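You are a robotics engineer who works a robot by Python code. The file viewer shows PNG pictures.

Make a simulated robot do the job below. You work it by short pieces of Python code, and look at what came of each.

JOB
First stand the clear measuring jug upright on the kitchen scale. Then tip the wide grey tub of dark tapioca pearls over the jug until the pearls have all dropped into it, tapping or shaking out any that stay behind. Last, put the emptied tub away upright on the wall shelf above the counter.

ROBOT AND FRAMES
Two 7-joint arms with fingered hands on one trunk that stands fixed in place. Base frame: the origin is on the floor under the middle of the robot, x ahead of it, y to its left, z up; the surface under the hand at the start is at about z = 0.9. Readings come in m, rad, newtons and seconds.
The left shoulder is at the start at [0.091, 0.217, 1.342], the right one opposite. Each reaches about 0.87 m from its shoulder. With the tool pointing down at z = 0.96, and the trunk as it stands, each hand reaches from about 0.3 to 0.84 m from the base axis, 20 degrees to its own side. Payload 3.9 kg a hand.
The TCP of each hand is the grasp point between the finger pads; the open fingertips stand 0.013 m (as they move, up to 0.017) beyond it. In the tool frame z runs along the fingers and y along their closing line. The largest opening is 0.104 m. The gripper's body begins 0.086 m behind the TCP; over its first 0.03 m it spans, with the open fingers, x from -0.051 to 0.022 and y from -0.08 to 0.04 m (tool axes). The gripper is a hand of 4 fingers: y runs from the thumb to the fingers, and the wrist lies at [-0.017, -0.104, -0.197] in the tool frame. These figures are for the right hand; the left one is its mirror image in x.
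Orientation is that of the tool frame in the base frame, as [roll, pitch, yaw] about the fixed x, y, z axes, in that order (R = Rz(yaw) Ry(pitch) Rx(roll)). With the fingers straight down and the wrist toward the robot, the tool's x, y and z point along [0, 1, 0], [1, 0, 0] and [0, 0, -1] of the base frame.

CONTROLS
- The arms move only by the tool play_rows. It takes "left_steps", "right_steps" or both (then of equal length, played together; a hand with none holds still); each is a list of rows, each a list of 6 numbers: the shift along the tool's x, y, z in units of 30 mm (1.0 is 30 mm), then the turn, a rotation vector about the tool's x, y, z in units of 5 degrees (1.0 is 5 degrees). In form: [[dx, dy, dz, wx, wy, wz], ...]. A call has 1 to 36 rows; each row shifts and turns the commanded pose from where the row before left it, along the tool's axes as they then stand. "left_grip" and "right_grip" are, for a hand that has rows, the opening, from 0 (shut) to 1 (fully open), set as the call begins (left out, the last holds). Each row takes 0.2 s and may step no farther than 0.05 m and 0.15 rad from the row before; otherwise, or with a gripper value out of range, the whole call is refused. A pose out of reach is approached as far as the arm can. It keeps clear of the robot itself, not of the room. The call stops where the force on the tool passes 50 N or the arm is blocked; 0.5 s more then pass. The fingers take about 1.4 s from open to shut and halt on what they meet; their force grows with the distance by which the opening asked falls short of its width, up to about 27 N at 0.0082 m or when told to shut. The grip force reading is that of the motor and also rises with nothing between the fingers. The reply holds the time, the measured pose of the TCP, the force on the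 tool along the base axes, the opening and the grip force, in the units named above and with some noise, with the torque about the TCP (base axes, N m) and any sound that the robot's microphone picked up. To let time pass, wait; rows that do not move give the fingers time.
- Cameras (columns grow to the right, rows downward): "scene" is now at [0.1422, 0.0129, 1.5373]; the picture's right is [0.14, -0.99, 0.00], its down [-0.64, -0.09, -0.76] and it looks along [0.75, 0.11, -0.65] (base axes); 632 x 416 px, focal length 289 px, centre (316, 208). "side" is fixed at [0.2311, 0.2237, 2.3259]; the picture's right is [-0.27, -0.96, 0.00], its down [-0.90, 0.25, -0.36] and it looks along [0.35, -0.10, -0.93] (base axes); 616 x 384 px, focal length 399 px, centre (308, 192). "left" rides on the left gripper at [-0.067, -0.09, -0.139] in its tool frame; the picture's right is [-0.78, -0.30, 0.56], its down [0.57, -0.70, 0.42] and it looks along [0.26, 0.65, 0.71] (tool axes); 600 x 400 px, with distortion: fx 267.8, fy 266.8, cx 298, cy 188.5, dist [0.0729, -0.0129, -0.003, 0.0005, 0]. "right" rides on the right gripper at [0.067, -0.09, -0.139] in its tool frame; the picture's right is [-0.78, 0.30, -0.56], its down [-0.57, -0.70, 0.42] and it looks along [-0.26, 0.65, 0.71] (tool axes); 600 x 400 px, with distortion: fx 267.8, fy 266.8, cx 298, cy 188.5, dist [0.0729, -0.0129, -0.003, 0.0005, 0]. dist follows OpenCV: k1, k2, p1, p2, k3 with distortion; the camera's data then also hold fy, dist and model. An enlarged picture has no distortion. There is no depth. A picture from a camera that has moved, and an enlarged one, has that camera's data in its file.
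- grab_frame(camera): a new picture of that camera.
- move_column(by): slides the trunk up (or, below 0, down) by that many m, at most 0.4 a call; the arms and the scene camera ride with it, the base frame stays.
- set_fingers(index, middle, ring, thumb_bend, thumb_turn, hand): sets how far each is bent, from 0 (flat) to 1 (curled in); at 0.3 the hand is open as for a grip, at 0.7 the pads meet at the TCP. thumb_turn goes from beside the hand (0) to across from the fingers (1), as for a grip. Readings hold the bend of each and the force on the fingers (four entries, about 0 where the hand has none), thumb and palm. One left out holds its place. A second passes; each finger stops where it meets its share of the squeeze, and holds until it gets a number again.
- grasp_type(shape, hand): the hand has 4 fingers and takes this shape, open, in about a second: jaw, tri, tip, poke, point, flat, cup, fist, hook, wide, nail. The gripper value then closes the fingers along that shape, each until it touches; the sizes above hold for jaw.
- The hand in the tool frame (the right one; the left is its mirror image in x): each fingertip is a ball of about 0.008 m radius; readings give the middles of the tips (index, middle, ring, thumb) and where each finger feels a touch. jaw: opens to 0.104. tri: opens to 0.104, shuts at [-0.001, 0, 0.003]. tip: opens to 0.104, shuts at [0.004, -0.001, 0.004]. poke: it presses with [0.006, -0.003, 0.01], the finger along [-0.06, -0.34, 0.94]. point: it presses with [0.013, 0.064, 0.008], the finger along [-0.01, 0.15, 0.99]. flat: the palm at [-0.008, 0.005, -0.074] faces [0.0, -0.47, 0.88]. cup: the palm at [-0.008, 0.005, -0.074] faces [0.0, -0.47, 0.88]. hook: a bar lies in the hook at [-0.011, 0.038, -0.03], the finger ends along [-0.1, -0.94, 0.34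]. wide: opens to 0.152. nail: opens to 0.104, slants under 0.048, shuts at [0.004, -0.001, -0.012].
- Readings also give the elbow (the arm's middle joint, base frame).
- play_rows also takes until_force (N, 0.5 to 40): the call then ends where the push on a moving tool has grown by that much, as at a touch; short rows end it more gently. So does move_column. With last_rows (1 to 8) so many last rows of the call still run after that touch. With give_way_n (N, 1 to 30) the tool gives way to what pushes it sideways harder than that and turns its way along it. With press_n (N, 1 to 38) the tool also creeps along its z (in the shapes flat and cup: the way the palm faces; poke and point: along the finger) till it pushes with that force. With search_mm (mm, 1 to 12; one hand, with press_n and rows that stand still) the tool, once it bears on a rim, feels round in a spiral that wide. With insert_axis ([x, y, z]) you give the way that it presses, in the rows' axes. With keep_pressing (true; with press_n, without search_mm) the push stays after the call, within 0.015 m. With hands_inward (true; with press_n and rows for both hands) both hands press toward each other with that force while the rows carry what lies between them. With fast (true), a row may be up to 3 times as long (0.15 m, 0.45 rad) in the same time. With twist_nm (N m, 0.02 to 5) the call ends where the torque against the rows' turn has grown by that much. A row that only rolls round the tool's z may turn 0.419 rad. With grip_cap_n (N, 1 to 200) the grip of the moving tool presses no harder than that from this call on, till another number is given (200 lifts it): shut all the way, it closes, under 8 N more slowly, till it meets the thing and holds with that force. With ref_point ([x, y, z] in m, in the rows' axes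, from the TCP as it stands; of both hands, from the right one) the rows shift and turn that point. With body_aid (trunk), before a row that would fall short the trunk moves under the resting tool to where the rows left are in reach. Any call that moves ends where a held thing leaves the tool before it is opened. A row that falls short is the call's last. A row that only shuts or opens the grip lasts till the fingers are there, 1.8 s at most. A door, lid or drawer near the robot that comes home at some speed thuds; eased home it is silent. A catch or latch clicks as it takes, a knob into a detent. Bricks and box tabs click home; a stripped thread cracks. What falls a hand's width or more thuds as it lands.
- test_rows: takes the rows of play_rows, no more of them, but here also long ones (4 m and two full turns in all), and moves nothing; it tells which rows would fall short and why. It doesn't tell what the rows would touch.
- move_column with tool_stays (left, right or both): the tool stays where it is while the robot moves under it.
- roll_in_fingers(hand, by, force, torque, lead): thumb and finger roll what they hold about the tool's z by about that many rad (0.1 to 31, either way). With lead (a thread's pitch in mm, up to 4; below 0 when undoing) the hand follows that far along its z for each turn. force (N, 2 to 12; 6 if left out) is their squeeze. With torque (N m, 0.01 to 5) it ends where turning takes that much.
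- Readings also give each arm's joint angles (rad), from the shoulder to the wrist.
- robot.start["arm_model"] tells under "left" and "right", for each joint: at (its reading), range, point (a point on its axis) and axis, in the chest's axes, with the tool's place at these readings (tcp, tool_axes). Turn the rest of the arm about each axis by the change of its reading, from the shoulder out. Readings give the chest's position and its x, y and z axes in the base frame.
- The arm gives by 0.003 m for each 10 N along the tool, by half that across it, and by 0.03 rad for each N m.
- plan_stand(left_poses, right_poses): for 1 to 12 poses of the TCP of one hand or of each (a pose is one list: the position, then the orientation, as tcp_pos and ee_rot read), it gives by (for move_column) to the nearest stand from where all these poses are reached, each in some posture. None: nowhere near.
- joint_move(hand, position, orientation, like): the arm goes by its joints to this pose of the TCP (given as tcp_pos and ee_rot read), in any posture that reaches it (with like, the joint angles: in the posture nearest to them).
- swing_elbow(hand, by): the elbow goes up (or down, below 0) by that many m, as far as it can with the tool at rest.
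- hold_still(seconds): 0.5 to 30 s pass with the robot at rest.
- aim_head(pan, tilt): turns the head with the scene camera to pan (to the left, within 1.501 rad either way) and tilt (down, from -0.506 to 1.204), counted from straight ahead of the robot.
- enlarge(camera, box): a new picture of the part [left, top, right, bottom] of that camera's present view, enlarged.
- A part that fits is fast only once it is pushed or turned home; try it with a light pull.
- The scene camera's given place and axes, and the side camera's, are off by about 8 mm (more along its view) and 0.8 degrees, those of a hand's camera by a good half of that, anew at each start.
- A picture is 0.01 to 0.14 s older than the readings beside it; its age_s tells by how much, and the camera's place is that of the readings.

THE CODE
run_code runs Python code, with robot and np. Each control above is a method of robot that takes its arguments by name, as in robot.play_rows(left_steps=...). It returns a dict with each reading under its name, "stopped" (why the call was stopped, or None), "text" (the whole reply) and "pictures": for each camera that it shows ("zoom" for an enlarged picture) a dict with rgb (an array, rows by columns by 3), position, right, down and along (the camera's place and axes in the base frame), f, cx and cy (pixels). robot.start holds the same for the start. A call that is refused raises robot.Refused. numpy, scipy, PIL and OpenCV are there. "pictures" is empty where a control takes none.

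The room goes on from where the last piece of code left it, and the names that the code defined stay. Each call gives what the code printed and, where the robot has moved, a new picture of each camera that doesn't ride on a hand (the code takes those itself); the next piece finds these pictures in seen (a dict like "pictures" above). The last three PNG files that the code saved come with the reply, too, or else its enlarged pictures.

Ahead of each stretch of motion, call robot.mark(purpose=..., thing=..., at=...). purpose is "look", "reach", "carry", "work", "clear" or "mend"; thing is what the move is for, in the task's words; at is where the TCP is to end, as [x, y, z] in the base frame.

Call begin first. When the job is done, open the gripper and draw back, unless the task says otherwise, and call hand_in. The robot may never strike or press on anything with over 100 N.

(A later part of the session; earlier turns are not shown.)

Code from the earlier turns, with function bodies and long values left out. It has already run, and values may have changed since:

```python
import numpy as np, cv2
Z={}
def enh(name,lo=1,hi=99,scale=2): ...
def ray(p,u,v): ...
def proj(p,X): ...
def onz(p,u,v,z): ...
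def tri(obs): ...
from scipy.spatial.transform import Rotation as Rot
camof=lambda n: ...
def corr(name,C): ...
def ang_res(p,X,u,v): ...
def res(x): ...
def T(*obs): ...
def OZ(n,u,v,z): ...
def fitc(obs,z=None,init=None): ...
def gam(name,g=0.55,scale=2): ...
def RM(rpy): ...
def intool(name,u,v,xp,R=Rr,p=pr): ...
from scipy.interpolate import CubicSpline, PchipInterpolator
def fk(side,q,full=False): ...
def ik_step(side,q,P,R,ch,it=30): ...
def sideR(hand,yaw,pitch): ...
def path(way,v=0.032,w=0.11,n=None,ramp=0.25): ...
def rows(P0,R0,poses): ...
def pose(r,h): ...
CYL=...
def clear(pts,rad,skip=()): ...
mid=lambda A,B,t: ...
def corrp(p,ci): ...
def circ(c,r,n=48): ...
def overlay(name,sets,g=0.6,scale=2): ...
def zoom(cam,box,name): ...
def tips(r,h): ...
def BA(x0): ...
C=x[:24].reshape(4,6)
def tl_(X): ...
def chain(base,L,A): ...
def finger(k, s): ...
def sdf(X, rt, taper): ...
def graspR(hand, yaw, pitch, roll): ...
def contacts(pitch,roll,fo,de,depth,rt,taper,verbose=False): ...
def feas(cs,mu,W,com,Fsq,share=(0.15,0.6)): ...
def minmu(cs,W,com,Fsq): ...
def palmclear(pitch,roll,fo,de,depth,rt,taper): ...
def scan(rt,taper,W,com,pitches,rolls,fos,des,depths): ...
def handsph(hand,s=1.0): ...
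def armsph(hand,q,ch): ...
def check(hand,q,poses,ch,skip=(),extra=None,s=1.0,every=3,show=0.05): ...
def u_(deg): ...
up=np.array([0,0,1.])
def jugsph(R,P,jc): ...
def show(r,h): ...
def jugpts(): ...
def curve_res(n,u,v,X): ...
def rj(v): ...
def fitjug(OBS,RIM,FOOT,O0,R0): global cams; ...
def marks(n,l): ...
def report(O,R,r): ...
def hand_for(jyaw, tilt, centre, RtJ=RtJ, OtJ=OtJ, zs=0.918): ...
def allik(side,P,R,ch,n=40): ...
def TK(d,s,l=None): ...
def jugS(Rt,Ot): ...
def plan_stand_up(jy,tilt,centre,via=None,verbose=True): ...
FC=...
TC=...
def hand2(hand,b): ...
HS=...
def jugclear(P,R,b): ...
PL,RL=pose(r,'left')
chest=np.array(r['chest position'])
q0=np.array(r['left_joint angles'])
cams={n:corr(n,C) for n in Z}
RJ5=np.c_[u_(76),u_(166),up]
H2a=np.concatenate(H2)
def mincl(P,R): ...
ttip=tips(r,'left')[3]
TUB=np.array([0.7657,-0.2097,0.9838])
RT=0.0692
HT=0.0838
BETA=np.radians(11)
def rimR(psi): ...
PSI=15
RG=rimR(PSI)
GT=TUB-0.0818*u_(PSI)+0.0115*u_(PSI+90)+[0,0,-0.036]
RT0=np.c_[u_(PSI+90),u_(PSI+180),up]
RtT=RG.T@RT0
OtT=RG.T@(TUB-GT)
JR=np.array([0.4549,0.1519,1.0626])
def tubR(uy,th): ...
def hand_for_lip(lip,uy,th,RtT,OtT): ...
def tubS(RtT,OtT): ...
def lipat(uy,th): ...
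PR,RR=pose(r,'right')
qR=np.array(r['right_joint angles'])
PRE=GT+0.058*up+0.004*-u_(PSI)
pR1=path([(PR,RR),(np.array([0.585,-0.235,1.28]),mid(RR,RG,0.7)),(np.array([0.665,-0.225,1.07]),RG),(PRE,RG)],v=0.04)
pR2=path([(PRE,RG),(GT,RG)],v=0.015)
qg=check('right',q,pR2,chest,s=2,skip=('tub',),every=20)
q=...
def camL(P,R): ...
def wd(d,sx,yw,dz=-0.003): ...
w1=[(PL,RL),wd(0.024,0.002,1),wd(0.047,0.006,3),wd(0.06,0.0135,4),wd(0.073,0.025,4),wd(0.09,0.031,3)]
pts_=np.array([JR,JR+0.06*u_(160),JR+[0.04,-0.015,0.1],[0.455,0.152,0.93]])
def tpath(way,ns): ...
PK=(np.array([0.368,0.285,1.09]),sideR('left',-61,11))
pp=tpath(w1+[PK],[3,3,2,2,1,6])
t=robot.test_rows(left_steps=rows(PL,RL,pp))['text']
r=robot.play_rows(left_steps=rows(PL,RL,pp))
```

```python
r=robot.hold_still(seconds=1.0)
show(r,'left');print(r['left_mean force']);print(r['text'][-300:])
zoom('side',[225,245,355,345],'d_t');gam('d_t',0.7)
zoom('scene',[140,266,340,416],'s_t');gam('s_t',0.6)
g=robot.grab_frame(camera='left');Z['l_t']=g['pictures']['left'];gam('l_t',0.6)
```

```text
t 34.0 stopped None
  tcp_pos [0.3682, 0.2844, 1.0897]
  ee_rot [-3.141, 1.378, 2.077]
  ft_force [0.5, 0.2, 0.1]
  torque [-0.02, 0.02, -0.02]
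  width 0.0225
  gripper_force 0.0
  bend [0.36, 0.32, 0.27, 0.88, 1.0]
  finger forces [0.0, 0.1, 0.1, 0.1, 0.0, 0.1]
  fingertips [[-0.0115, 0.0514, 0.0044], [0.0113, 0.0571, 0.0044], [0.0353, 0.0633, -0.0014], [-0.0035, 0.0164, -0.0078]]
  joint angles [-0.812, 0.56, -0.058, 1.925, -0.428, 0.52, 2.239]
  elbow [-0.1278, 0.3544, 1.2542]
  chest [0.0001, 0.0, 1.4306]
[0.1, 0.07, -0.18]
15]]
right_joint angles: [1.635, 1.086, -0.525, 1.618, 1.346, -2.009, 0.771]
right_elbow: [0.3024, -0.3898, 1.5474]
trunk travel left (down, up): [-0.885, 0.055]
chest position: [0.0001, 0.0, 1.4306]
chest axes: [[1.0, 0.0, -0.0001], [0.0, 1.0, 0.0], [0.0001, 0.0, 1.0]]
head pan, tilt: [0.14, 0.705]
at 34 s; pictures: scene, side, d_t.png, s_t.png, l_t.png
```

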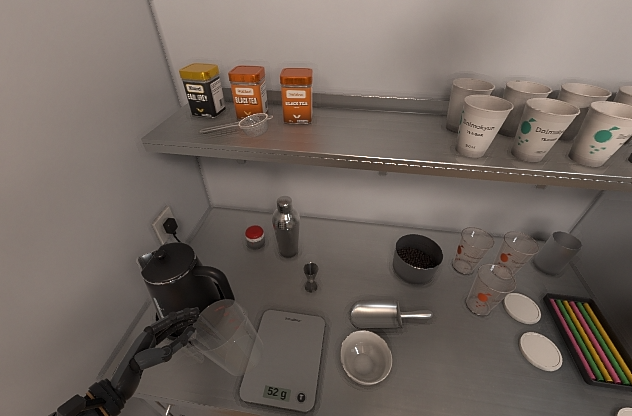

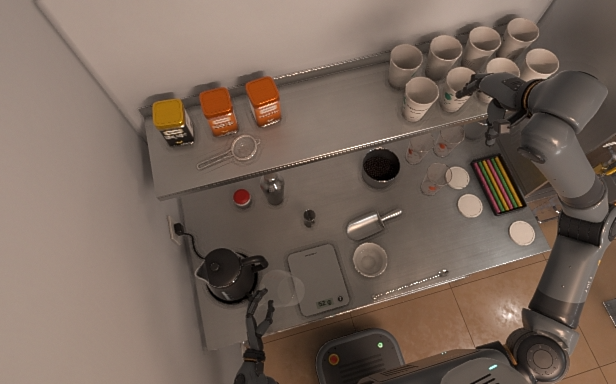

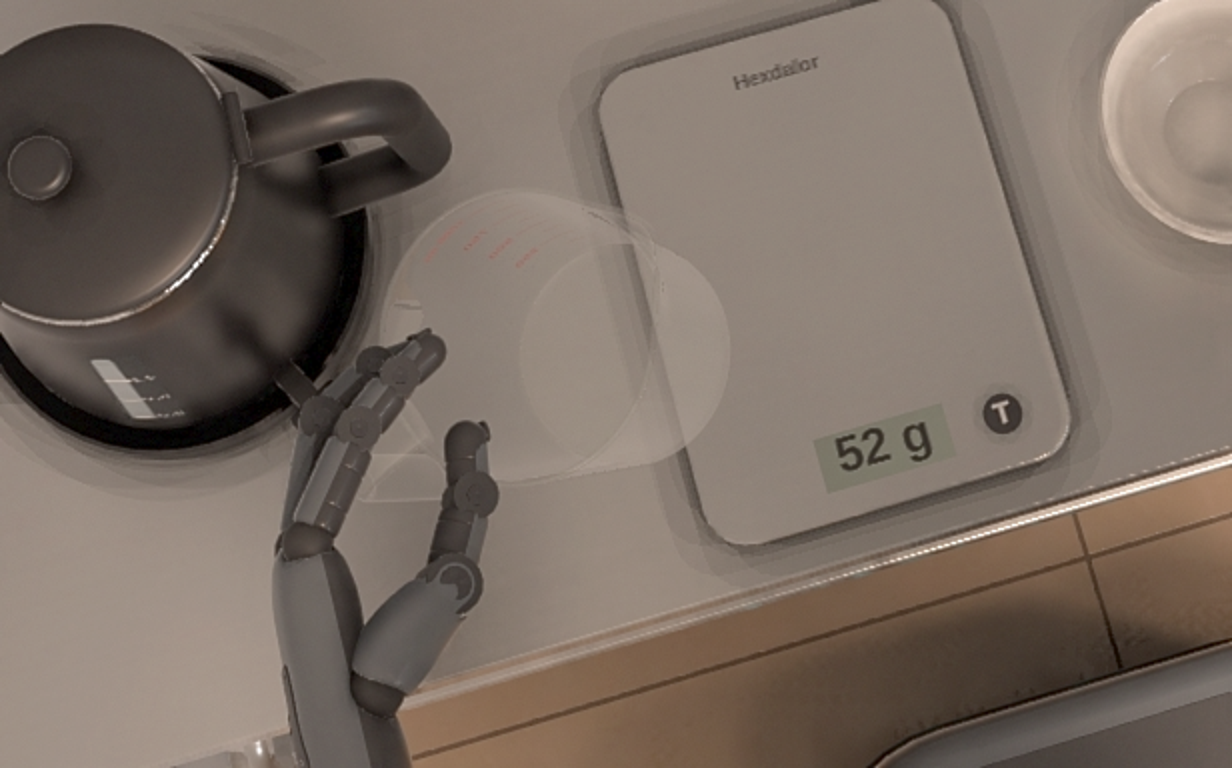

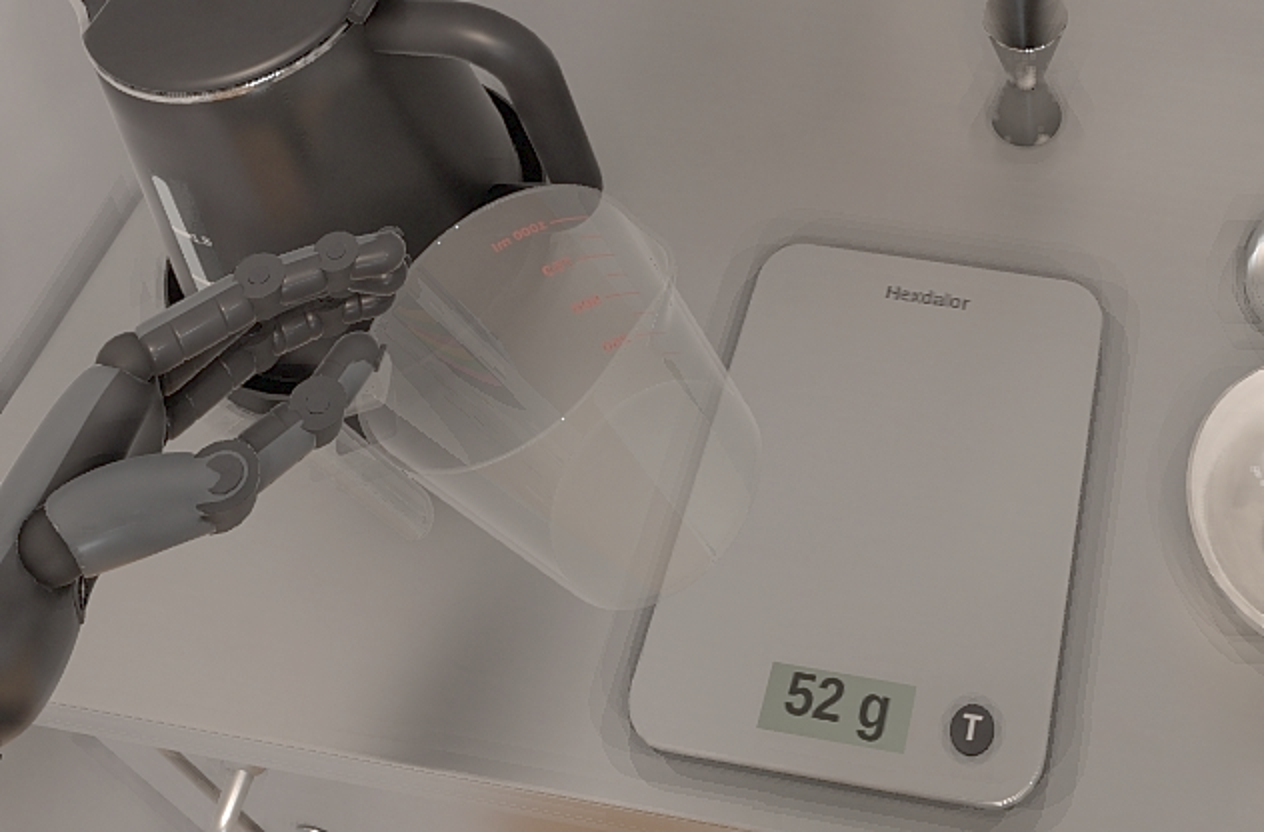

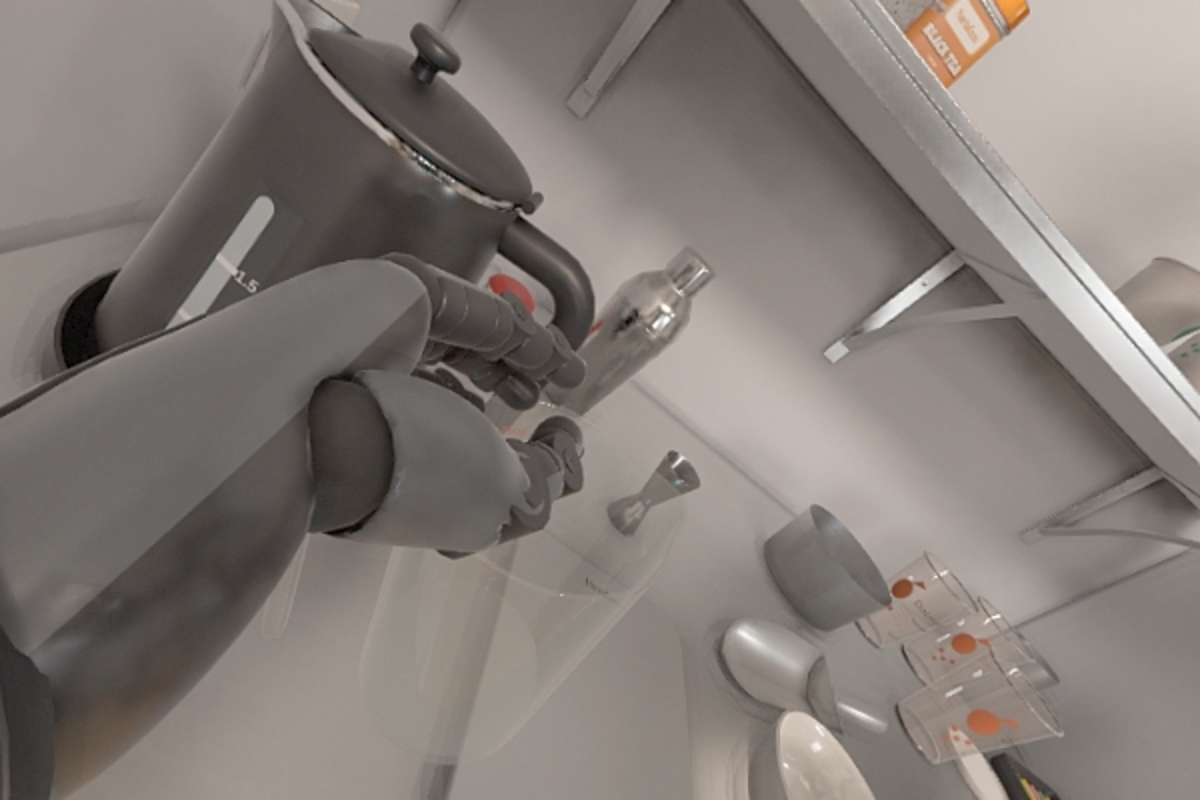

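```python
PL,RL=pose(r,'left');chest=np.array(r['chest position']);q0=np.array(r['left_joint angles'])
zoom('side',[250,260,320,325],'d_u');enh('d_u',8,99.5)
R0_=Rot.from_rotvec(np.array([-0.3,0,0])).as_matrix()@np.c_[u_(110),u_(200),up]
OJ6,RJ6=fitjug(marks('s_t',[(551,222),(592,217),(573,261),(615,256),(605,297),(643,293),(633,338),(668,333)]),
  [('s_t',565,184),('s_t',457,227),('s_t',450,471),('s_t',563,419),('d_t',520,190),('d_t',381,320),('d_t',530,482),('d_t',625,430),('l_t',570,594),('l_t',480,568)],[('s_t',620,609),('s_t',762,440),('s_t',730,550),('d_t',731,350),('d_t',680,450),('d_t',690,262),('l_t',358,665),('l_t',450,765)],np.array([0.40,0.23,0.92]),R0_)
S=report(OJ6,RJ6,r);print(S[2][0])
overlay('s_t',S,0.7);overlay('d_t',S,0.7)
a=cv2.imread('d_u.png');cv2.imwrite('d_u.png',a)
print('lever corner expected in s_t',proj(cams['s_t'],np.array([[0.4066,0.367,0.9411],[0.4188,0.3468,0.9392]]))*2)
```

```text
res [ 0.2 -0.1 -1.5  0.1  1.5 -0.5 -0.6 -0.5  0.2  0.2 -1.9  0.1  0.8 -0.3  0.1  0.4  1.3  0.6  0.   0.1 -0.6  1.  -0.5  2.1 -2.4  1.1  0.4  0.1  1.2
  0.3  0.6  0.2  0.4 -1.5]
foot centre [0.4222 0.2319 0.9128] axis [0.0055 0.2857 0.9583] tilt 16.6 axis yaw 88.9 handle dir [-0.3108  0.9113 -0.2699]
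lowest foot [0.4239 0.2814 0.9022]
handle in tool
 [[ 0.0642  0.0516 -0.0065]
 [ 0.0687  0.0533 -0.0153]
 [ 0.0732  0.055  -0.024 ]
 [ 0.0827  0.056  -0.0312]
 [ 0.0964  0.0551 -0.0304]
 [ 0.1133  0.0524 -0.0223]
 [ 0.1308  0.0493 -0.0129]
 [ 0.1484  0.0464 -0.004 ]
 [ 0.1616  0.0442  0.0029]
 [ 0.175   0.042   0.0093]]
jug axes in tool
 [[ 0.4465 -0.0534 -0.8932]
 [ 0.1695 -0.9751  0.1431]
 [-0.8786 -0.2153 -0.4264]]
touches in jug frame []
tips in jug frame
 [[ 0.0166  0.0019  0.2   ]
 [ 0.0278 -0.0049  0.1804]
 [ 0.0446 -0.011   0.1624]
 [ 0.025   0.0382  0.193 ]]
[[0.4142 0.3288 1.0269]
 [0.4111 0.3379 1.0242]
 [0.408  0.347  1.0215]
 [0.4047 0.3553 1.0135]
 [0.403  0.3565 0.9999]
 [0.4029 0.351  0.9817]
 [0.4031 0.3444 0.9628]
 [0.4031 0.3382 0.9438]
 [0.4032 0.3335 0.9296]
 [0.4031 0.3292 0.9152]
 [0.3943 0.3226 1.0289]
 [0.3912 0.3317 1.0262]
 [0.3881 0.3408 1.0235]
 [0.3847 0.349  1.0155]
 [0.383  0.3502 1.0019]
 [0.3829 0.3448 0.9837]
 [0.3831 0.3382 0.9648]
 [0.3831 0.332  0.9458]
 [0.3832 0.3273 0.9315]
 [0.3831 0.323  0.9172]]
lever corner expected in s_t [[338.1476 450.9412]
 [395.9451 431.8772]]
at 34 s; pictures: s_t.png, d_t.png, d_u.png
```

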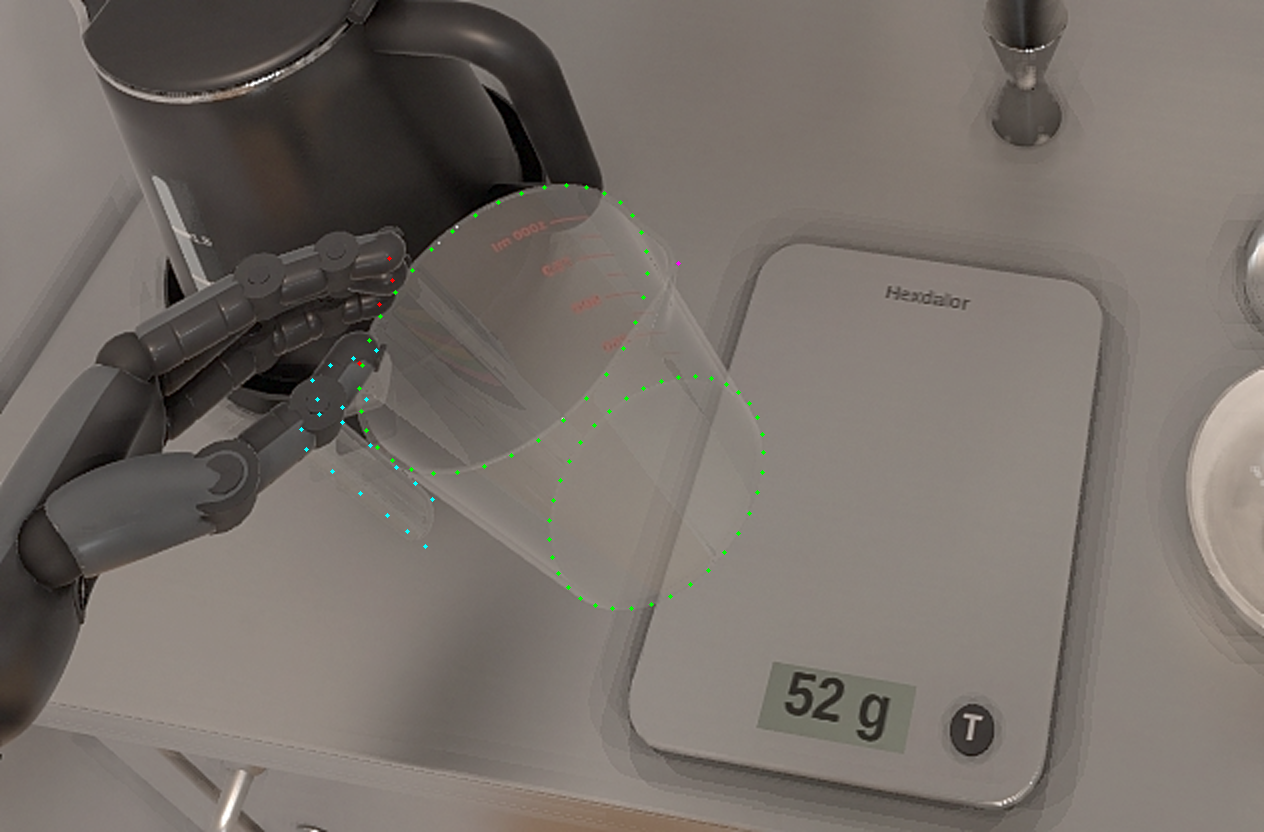

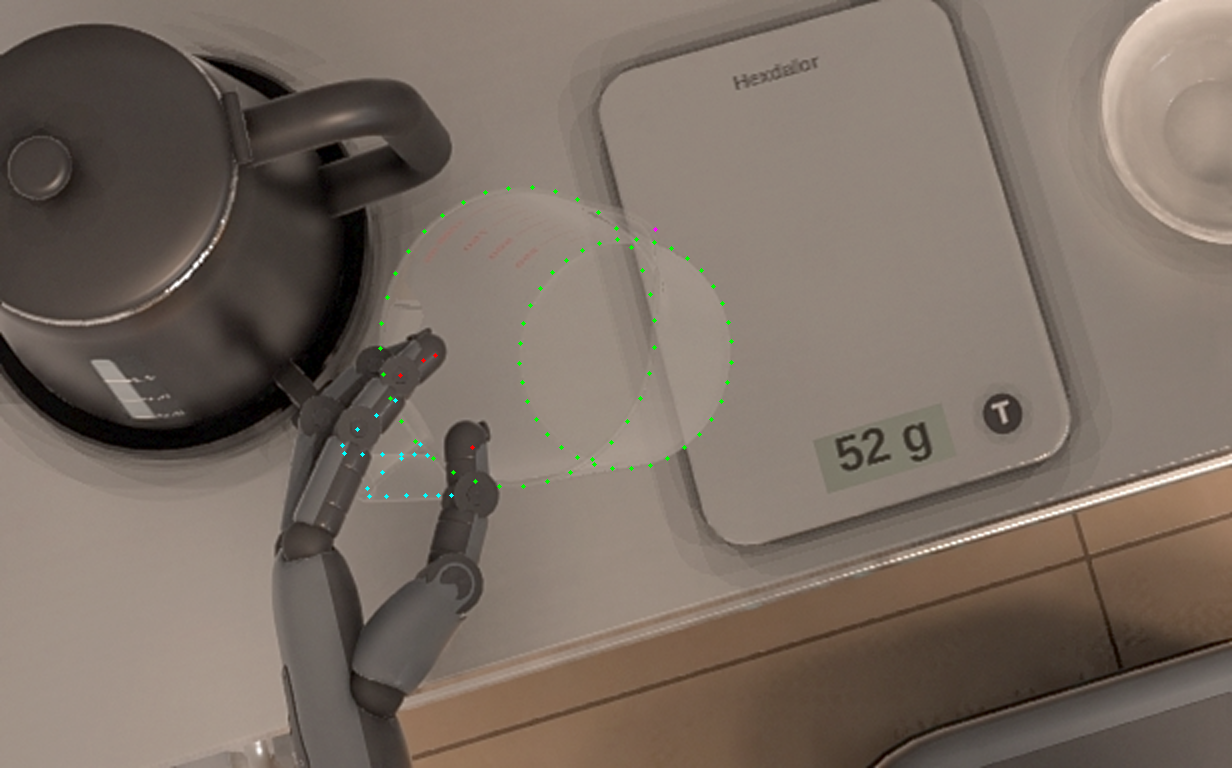

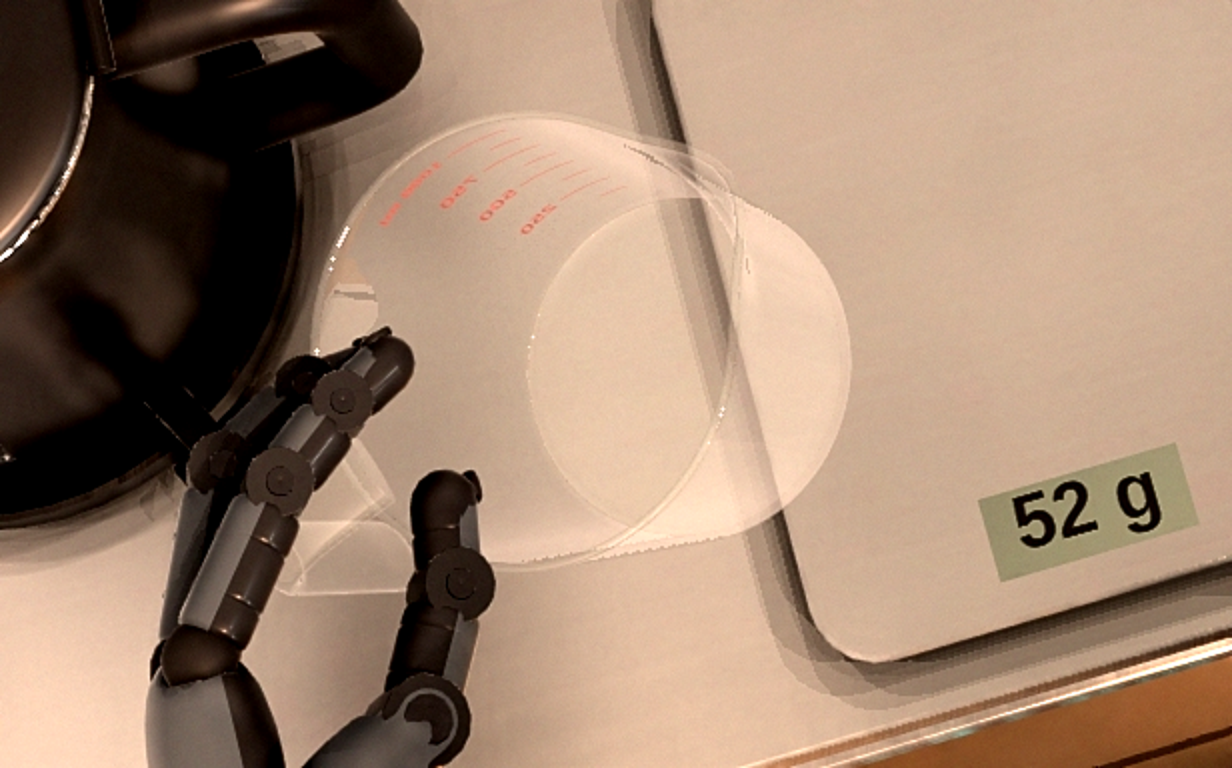

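```python
for k in('jug','spout','handle'):CYL.pop(k,None)
def jugdist(W,rad,O,R):
    X=(W-O)@R;rho=np.hypot(X[:,0],X[:,1]);z=np.clip(X[:,2],0,0.1443)
    dw=np.hypot(rho-(0.0587-0.065*(0.1443-z)),X[:,2]-z)-0.001-rad
    dh=np.linalg.norm(X[:,None]-HS[None],axis=2).min(1)-0.004-rad
    return dw.min(),dh.min()
def jugclear2(hand,P,R,b,O,Rj):
    return ' | '.join('%3d/%3d'%tuple(1000*np.array(jugdist(s[:,:3]@R.T+P,s[:,3],O,Rj))) for s in hand2(hand,b))
# grip frame in the jug: w (from the grip toward the axis) at angle aw from the handle
aw=-55
RgJ=rimR(aw);GgJ=np.array([0,0,0.1443-0.036])-0.0708*u_(aw)+0.0115*u_(aw+90)
RG2=RJ6@RgJ;GJ2=OJ6+RJ6@(GgJ+0.002*u_(aw));PRE2=GJ2+RJ6@(0.062*up+0.002*u_(aw))
print(GJ2,PRE2,'\n',RG2)
b55=(0.55,0.55,0.55,0.55)
for t in(1,0.6,0.3,0):print(t,jugclear2('right',GJ2+t*(PRE2-GJ2),RG2,b55,OJ6,RJ6))
PR,RR=pose(r,'right');qR=np.array(r['right_joint angles'])
pR=path([(PR,RR),(np.array([0.47,-0.03,1.38]),mid(RR,RG2,0.5)),(np.array([0.40,0.17,1.17]),mid(RR,RG2,0.93)),(PRE2,RG2)],v=0.04)
q=check('right',qR,pR,chest,s=2,every=4)
pD=path([(PRE2,RG2),(GJ2,RG2)],v=0.015);q=check('right',q,pD,chest,s=2,every=10)
PK2=(np.array([0.255,0.335,1.12]),sideR('left',-58,11))
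pL=path([(PL,RL),(PL+[-0.02,0.008,0.02],RL),PK2],v=0.022);nL=len(pL)
check('left',q0,pL,chest,s=1,every=10)
print([tuple(np.round(np.array(jugdist(H2a[:,:3]@R.T+P,H2a[:,3],OJ6,RJ6))*1000)) for P,R in pL[:5]])
pL=pL+[pL[-1]]*(len(pR)-nL)
SR=np.concatenate(hand2('right',b55))
print('hands apart',min((np.linalg.norm((SR[:,:3]@a[1].T+a[0])[:,None]-(H2a[:,:3]@b[1].T+b[0])[None],axis=2)-SR[:,3:]-H2a[:,3]).min() for a,b in zip(pR+pD,pL+[pL[-1]]*len(pD))))
print(robot.test_rows(left_steps=rows(PL,RL,pL+[pL[-1]]*len(pD)),right_steps=rows(PR,RR,pR+pD))['text'])
```

```text
[0.3723 0.2168 1.0306] [0.3738 0.236  1.0896] 
 [[-0.7998  0.5903  0.1092]
 [ 0.5765  0.806  -0.1344]
 [-0.1673 -0.0446 -0.9849]]
1  19/ 67 |  22/ 77 |  22/ 93 |  30/118 |  99/137
0.6   4/ 61 |  10/ 72 |   4/ 88 |  28/117 |  74/119
0.3   3/ 60 |   8/ 72 |   2/ 87 |  30/119 |  56/107
0   1/ 61 |   6/ 72 |   0/ 88 |  32/123 |  37/ 96
0 [ 0.552 -0.221  1.631] q [ 1.64  1.1  -0.54  1.63  1.37 -1.99  0.78] elb [ 0.3  -0.39  1.55] wr [ 0.45 -0.24  1.83] err 0.0000
4 [ 0.533 -0.179  1.571] q [ 1.52  1.19 -0.57  1.9   1.47 -1.86  0.87] elb [ 0.29 -0.42  1.53] wr [ 0.43 -0.2   1.77] err 0.0000
8 [ 0.494 -0.091  1.454] q [ 1.36  1.18 -0.67  2.26  1.41 -1.64  0.99] elb [ 0.29 -0.42  1.49] wr [ 0.4  -0.13  1.65] err 0.0000
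12 [0.456 0.007 1.338] q [ 1.32  0.96 -0.98  2.39  1.1  -1.51  1.08] elb [ 0.33 -0.38  1.45] wr [ 0.37 -0.04  1.54] err 0.0000
16 [0.42  0.114 1.23 ] q [ 1.32  0.62 -1.33  2.24  0.78 -1.39  1.1 ] elb [ 0.37 -0.3   1.4 ] wr [0.34 0.05 1.43] err 0.0000
20 [0.386 0.206 1.128] q [ 1.29  0.27 -1.56  1.93  0.58 -1.26  1.13] elb [ 0.37 -0.21  1.36] wr [0.31 0.14 1.33] err 0.0000
24 [0.374 0.236 1.09 ] q [ 1.26  0.15 -1.62  1.79  0.53 -1.2   1.14] elb [ 0.36 -0.17  1.34] wr [0.3  0.17 1.29] err 0.0000
{}
0 [0.374 0.235 1.085] q [ 1.26  0.15 -1.63  1.79  0.52 -1.2   1.14] elb [ 0.36 -0.18  1.34] wr [0.3  0.17 1.29] err 0.0000
5 [0.372 0.217 1.031] q [ 1.17  0.16 -1.72  1.73  0.41 -1.12  1.17] elb [ 0.35 -0.19  1.31] wr [0.3  0.15 1.23] err 0.0000
{}
0 [0.365 0.285 1.093] q [-0.83  0.57 -0.05  1.94 -0.42  0.52  2.24] elb [-0.13  0.36  1.26] wr [0.18 0.41 1.11] err 0.0000
7 [0.26  0.333 1.12 ] q [-1.15  0.51  0.12  2.01 -0.37  0.76  2.2 ] elb [-0.19  0.32  1.33] wr [0.07 0.44 1.14] err 0.0039
8 [0.255 0.335 1.12 ] q [-1.15  0.48  0.14  2.   -0.41  0.78  2.22] elb [-0.2   0.31  1.32] wr [0.07 0.45 1.14] err 0.0053
{}
[(np.float64(18.0), np.float64(22.0)), (np.float64(28.0), np.float64(32.0)), (np.float64(36.0), np.float64(40.0)), (np.float64(43.0), np.float64(48.0)), (np.float64(54.0), np.float64(58.0))]
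hands apart 0.0952105950974505
every row is in reach
left fingertips at the last pose, as now bent (base frame): [[0.302, 0.357, 1.131], [0.304, 0.364, 1.109], [0.305, 0.376, 1.086], [0.265, 0.35, 1.126]]
right fingertips at the last pose, as now bent (base frame): [[0.397, 0.272, 1.023], [0.416, 0.259, 1.026], [0.435, 0.246, 1.034], [0.337, 0.169, 1.033]]
at 34 s; pictures: scene, side
```

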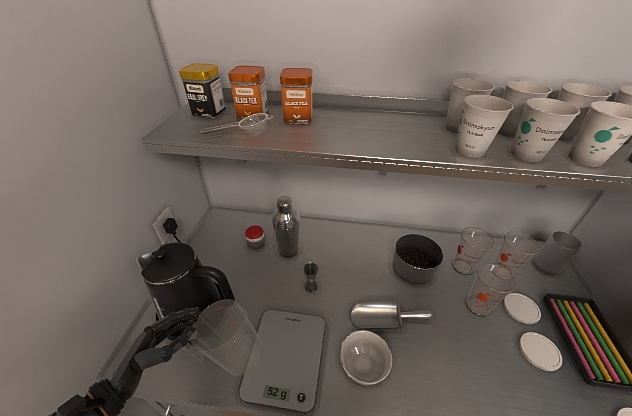

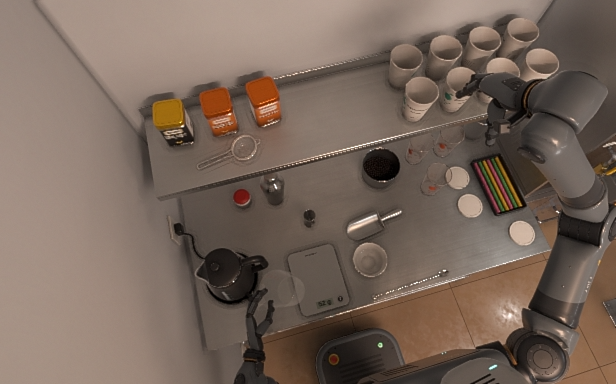

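```python
PRE2=GJ2+RJ6@(0.060*up+0.006*u_(aw))
pR=path([(PR,RR),(np.array([0.47,-0.03,1.38]),mid(RR,RG2,0.5)),(np.array([0.40,0.17,1.17]),mid(RR,RG2,0.93)),(PRE2,RG2)],v=0.04)
PK2=(np.array([0.285,0.335,1.115]),sideR('left',-58,11))
pL=path([(PL,RL),(PL+[-0.02,0.008,0.02],RL),PK2],v=0.02);pL=pL+[pL[-1]]*(len(pR)-len(pL))
t=robot.test_rows(left_steps=rows(PL,RL,pL),right_steps=rows(PR,RR,pR))['text'];assert t.startswith('every'),t
robot.mark(purpose='mend',thing='clear measuring jug',at=[float(a) for a in GJ2])
r=robot.play_rows(left_steps=rows(PL,RL,pL),right_steps=rows(PR,RR,pR),right_grip=0.38,grip_cap_n=12)
show(r,'right');print(r['left_tcp_pos'],r['left_elbow'])
rim,foot,h,spt=[a@RJ6.T+OJ6 for a in jugpts()]
S=[(rim,(0,255,0)),(foot,(0,255,0)),(h,(0,255,255)),(tips(r,'right'),(255,0,0))]
zoom('right',[120,80,420,380],'r_v');overlay('r_v',S)
zoom('left',[200,100,520,380],'l_v');overlay('l_v',S)
zoom('side',[225,235,355,335],'d_v');overlay('d_v',S,0.7)
```

```text
t 39.2 stopped None
  tcp_pos [0.3753, 0.2411, 1.0867]
  ee_rot [-3.093, 0.168, 2.512]
  ft_force [-0.4, 1.1, -0.5]
  torque [0.0, 0.02, 0.0]
  width 0.0386
  gripper_force 0.1
  bend [0.55, 0.55, 0.55, 0.56, 1.0]
  finger forces [0.0, 0.0, 0.1, 0.0, 0.0, 0.1]
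  fingertips [[0.009, 0.0276, 0.0046], [-0.0113, 0.0276, 0.004], [-0.0319, 0.028, 0.0012], [0.0001, -0.0282, 0.0024]]
  joint angles [1.269, 0.131, -1.623, 1.763, 0.543, -1.197, 1.14]
  elbow [0.3576, -0.17, 1.34]
  chest [-0.0005, 0.0001, 1.4308]
[0.286, 0.3364, 1.115] [-0.1836, 0.3289, 1.3106]
at 39 s; pictures: scene, side, r_v.png, l_v.png, d_v.png
```

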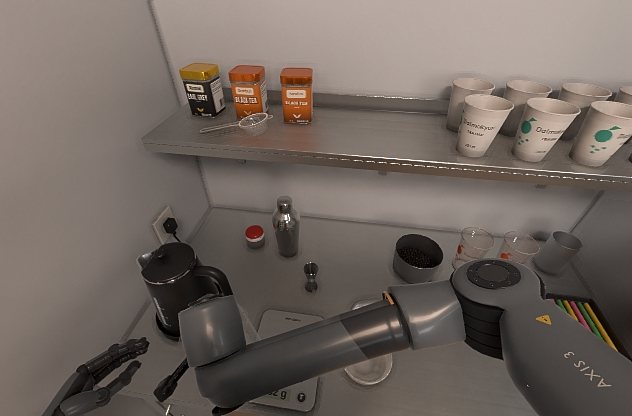

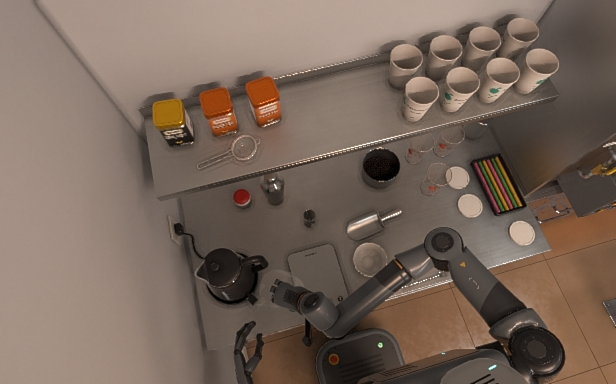

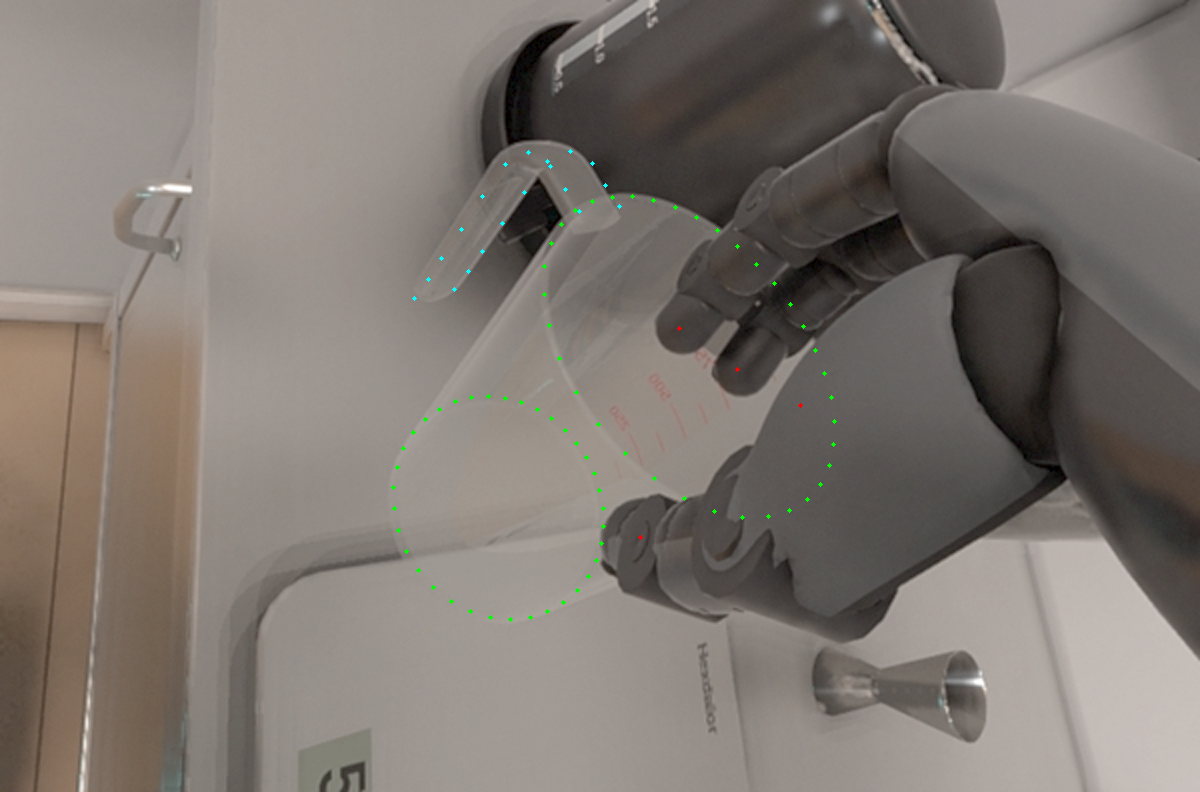

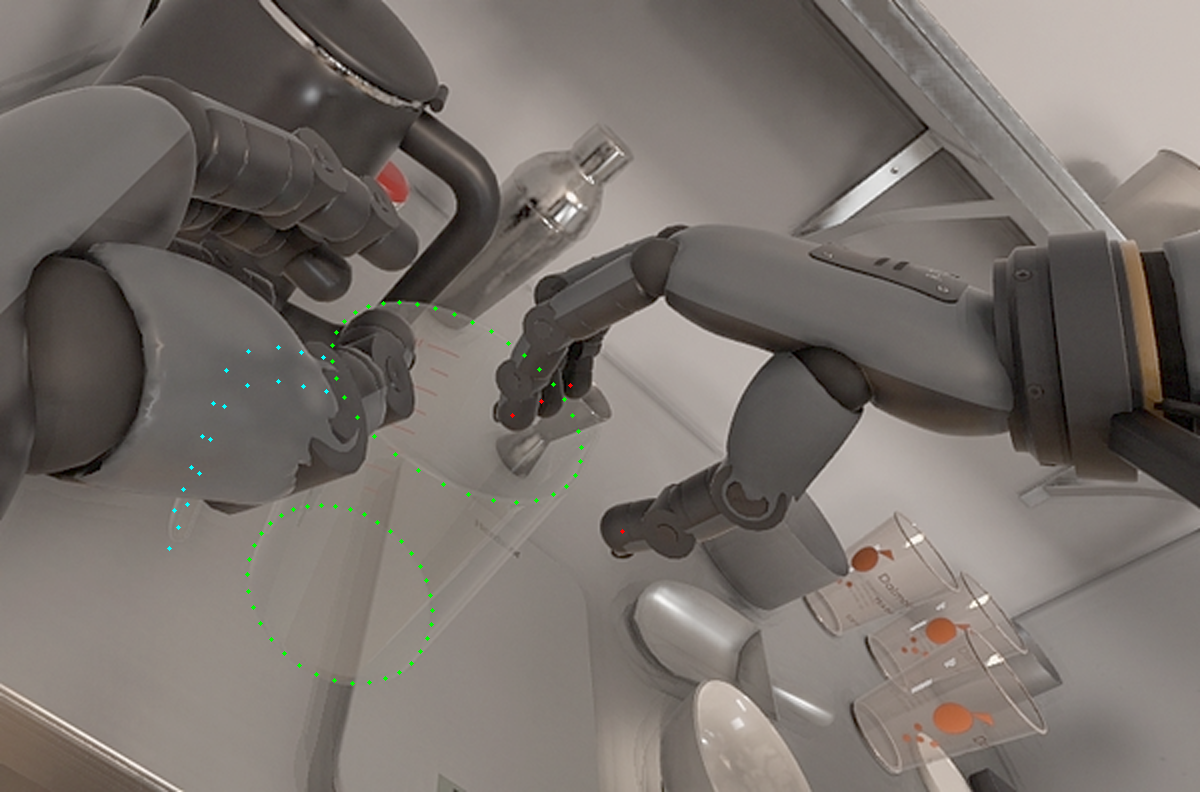

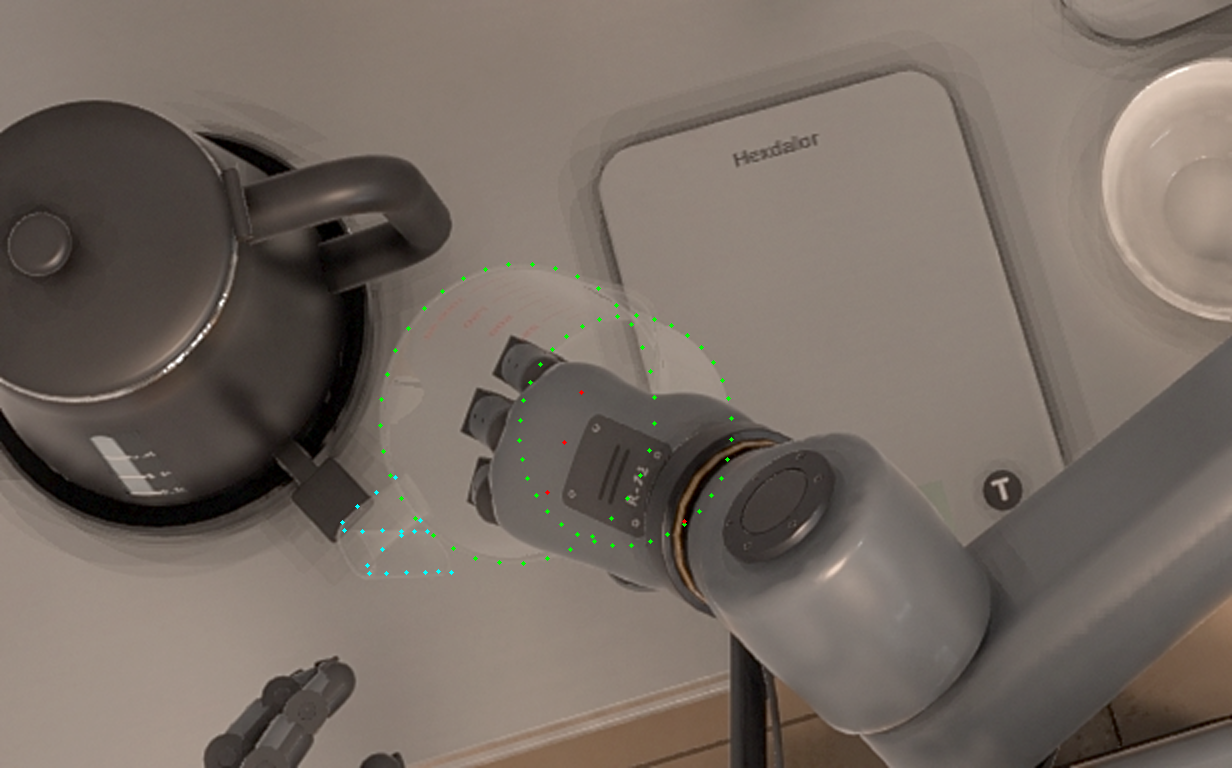

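```python
cams={n:corr(n,C) for n in Z}
PR,RR=pose(r,'right')
for lab,obs in {'pip':[('l_v',540,325),('r_v',760,197)],'dip':[('l_v',512,378),('r_v',695,268)],'tip':[('l_v',515,412),('r_v',682,326)],'mcp':[('l_v',652,266),('r_v',915,125)],'t mcp':[('l_v',748,495),('r_v',722,535)],'t ip':[('l_v',672,535),('r_v',642,545)]}.items():
    X,e=T(*obs);print(lab,RR.T@(X-PR),e)
for lab,u,v,xp in [('inner tip',530,420,0.009),('inner dip',533,385,0.009),('inner pip',560,345,0.009),('inner prox',610,325,0.009),('inner mcp',662,298,0.009),('mcp',652,266,0.012),('palm',720,335,0.02)]:
    print(lab,intool('l_v',u,v,xp,RR,PR))
```

```text
pip [ 0.0185  0.0415 -0.0356] [0.0001, 0.0001]
dip [ 0.0167  0.0354 -0.0104] [0.0007, 0.0007]
tip [0.0091 0.0275 0.0027] [0.0001, 0.0001]
mcp [ 0.015   0.0296 -0.0796] [0.0001, 0.0001]
t mcp [ 0.0113 -0.0422 -0.0499] [0.0019, 0.0019]
t ip [ 0.0091 -0.0382 -0.0189] [0.0003, 0.0003]
inner tip [ 0.009   0.0216 -0.0007]
inner dip [ 0.009   0.0302 -0.0114]
inner pip [ 0.009   0.0337 -0.0313]
inner prox [ 0.009   0.0265 -0.0517]
inner mcp [ 0.009   0.0211 -0.0725]
mcp [ 0.012   0.0302 -0.0785]
palm [ 0.02   -0.0004 -0.083 ]
at 39 s; pictures: none, as the robot has not moved
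```

```python
FC[2]=[(0.030,-0.079),(0.0415,-0.0356),(0.0354,-0.0104),(0.0275,0.004)];FC[:,0]=(0.030,-0.079);FC[3,1]=(0.023,-0.034);FC[3,2]=(0.011,-0.011)
TC[2]=[(-0.026,-0.092),(-0.040,-0.048),(-0.038,-0.019),(-0.028,0.0024)]
BETA=np.radians(20)
RgJ=rimR(aw);GgJ=np.array([0,0,0.1443-0.045])-0.0697*u_(aw)+0.0115*u_(aw+90)
RG2=RJ6@RgJ;GJ2=OJ6+RJ6@(GgJ+0.003*u_(aw))
pD=path([(PR,RR),(GJ2+RJ6@(0.035*up+0.005*u_(aw)),mid(RR,RG2,0.8)),(GJ2,RG2)],v=0.011)
for P,R in pD:print(jugclear2('right',P,R,b55,OJ6,RJ6))
check('right',r['right_joint angles'],pD,chest,s=2,every=20)
t=robot.test_rows(right_steps=rows(PR,RR,pD))['text'];assert t.startswith('every'),t
r=robot.play_rows(right_steps=rows(PR,RR,pD))
show(r,'right')
S=[(rim,(0,255,0)),(foot,(0,255,0)),(h,(0,255,255)),(tips(r,'right'),(255,0,0))]
zoom('right',[120,80,420,380],'r_w');overlay('r_w',S)
zoom('left',[220,180,440,360],'l_w');overlay('l_w',S)
```

```text
20/ 62 |  25/ 72 |  24/ 88 |  24/111 |  95/131
 16/ 59 |  21/ 70 |  19/ 87 |  21/110 |  88/127
 11/ 57 |  17/ 68 |  13/ 85 |  20/109 |  78/122
  9/ 56 |  15/ 67 |   8/ 84 |  21/109 |  68/117
  8/ 55 |  14/ 67 |   7/ 84 |  22/111 |  58/112
  6/ 55 |  12/ 67 |   5/ 84 |  24/114 |  48/108
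  4/ 57 |  10/ 69 |   3/ 85 |  26/119 |  39/104
  2/ 59 |   8/ 70 |   1/ 87 |  28/122 |  33/102
  2/ 59 |   6/ 71 |   1/ 87 |  28/123 |  31/102
0 [0.376 0.24  1.085] q [ 1.26  0.13 -1.63  1.76  0.52 -1.19  1.15] elb [ 0.36 -0.17  1.34] wr [0.3  0.17 1.28] err 0.0000
8 [0.373 0.216 1.021] q [ 1.08  0.22 -1.78  1.75  0.13 -1.03  1.28] elb [ 0.34 -0.21  1.29] wr [0.29 0.12 1.21] err 0.0000
{}
t 41.3 stopped None
  tcp_pos [0.3744, 0.2156, 1.0221]
  ee_rot [3.033, 0.17, 2.517]
  ft_force [0.7, -0.1, 0.1]
  torque [0.01, 0.03, 0.02]
  width 0.0386
  gripper_force 0.1
  bend [0.55, 0.55, 0.55, 0.56, 1.0]
  finger forces [0.0, 0.1, 0.0, 0.0, 0.0, 0.0]
  fingertips [[0.009, 0.0276, 0.0046], [-0.0113, 0.0276, 0.004], [-0.0319, 0.028, 0.0012], [0.0001, -0.0282, 0.0024]]
  joint angles [1.103, 0.222, -1.787, 1.749, 0.141, -1.023, 1.292]
  elbow [0.3434, -0.2112, 1.297]
  chest [-0.0, -0.0004, 1.433]
at 41 s; pictures: scene, side, r_w.png, l_w.png
```

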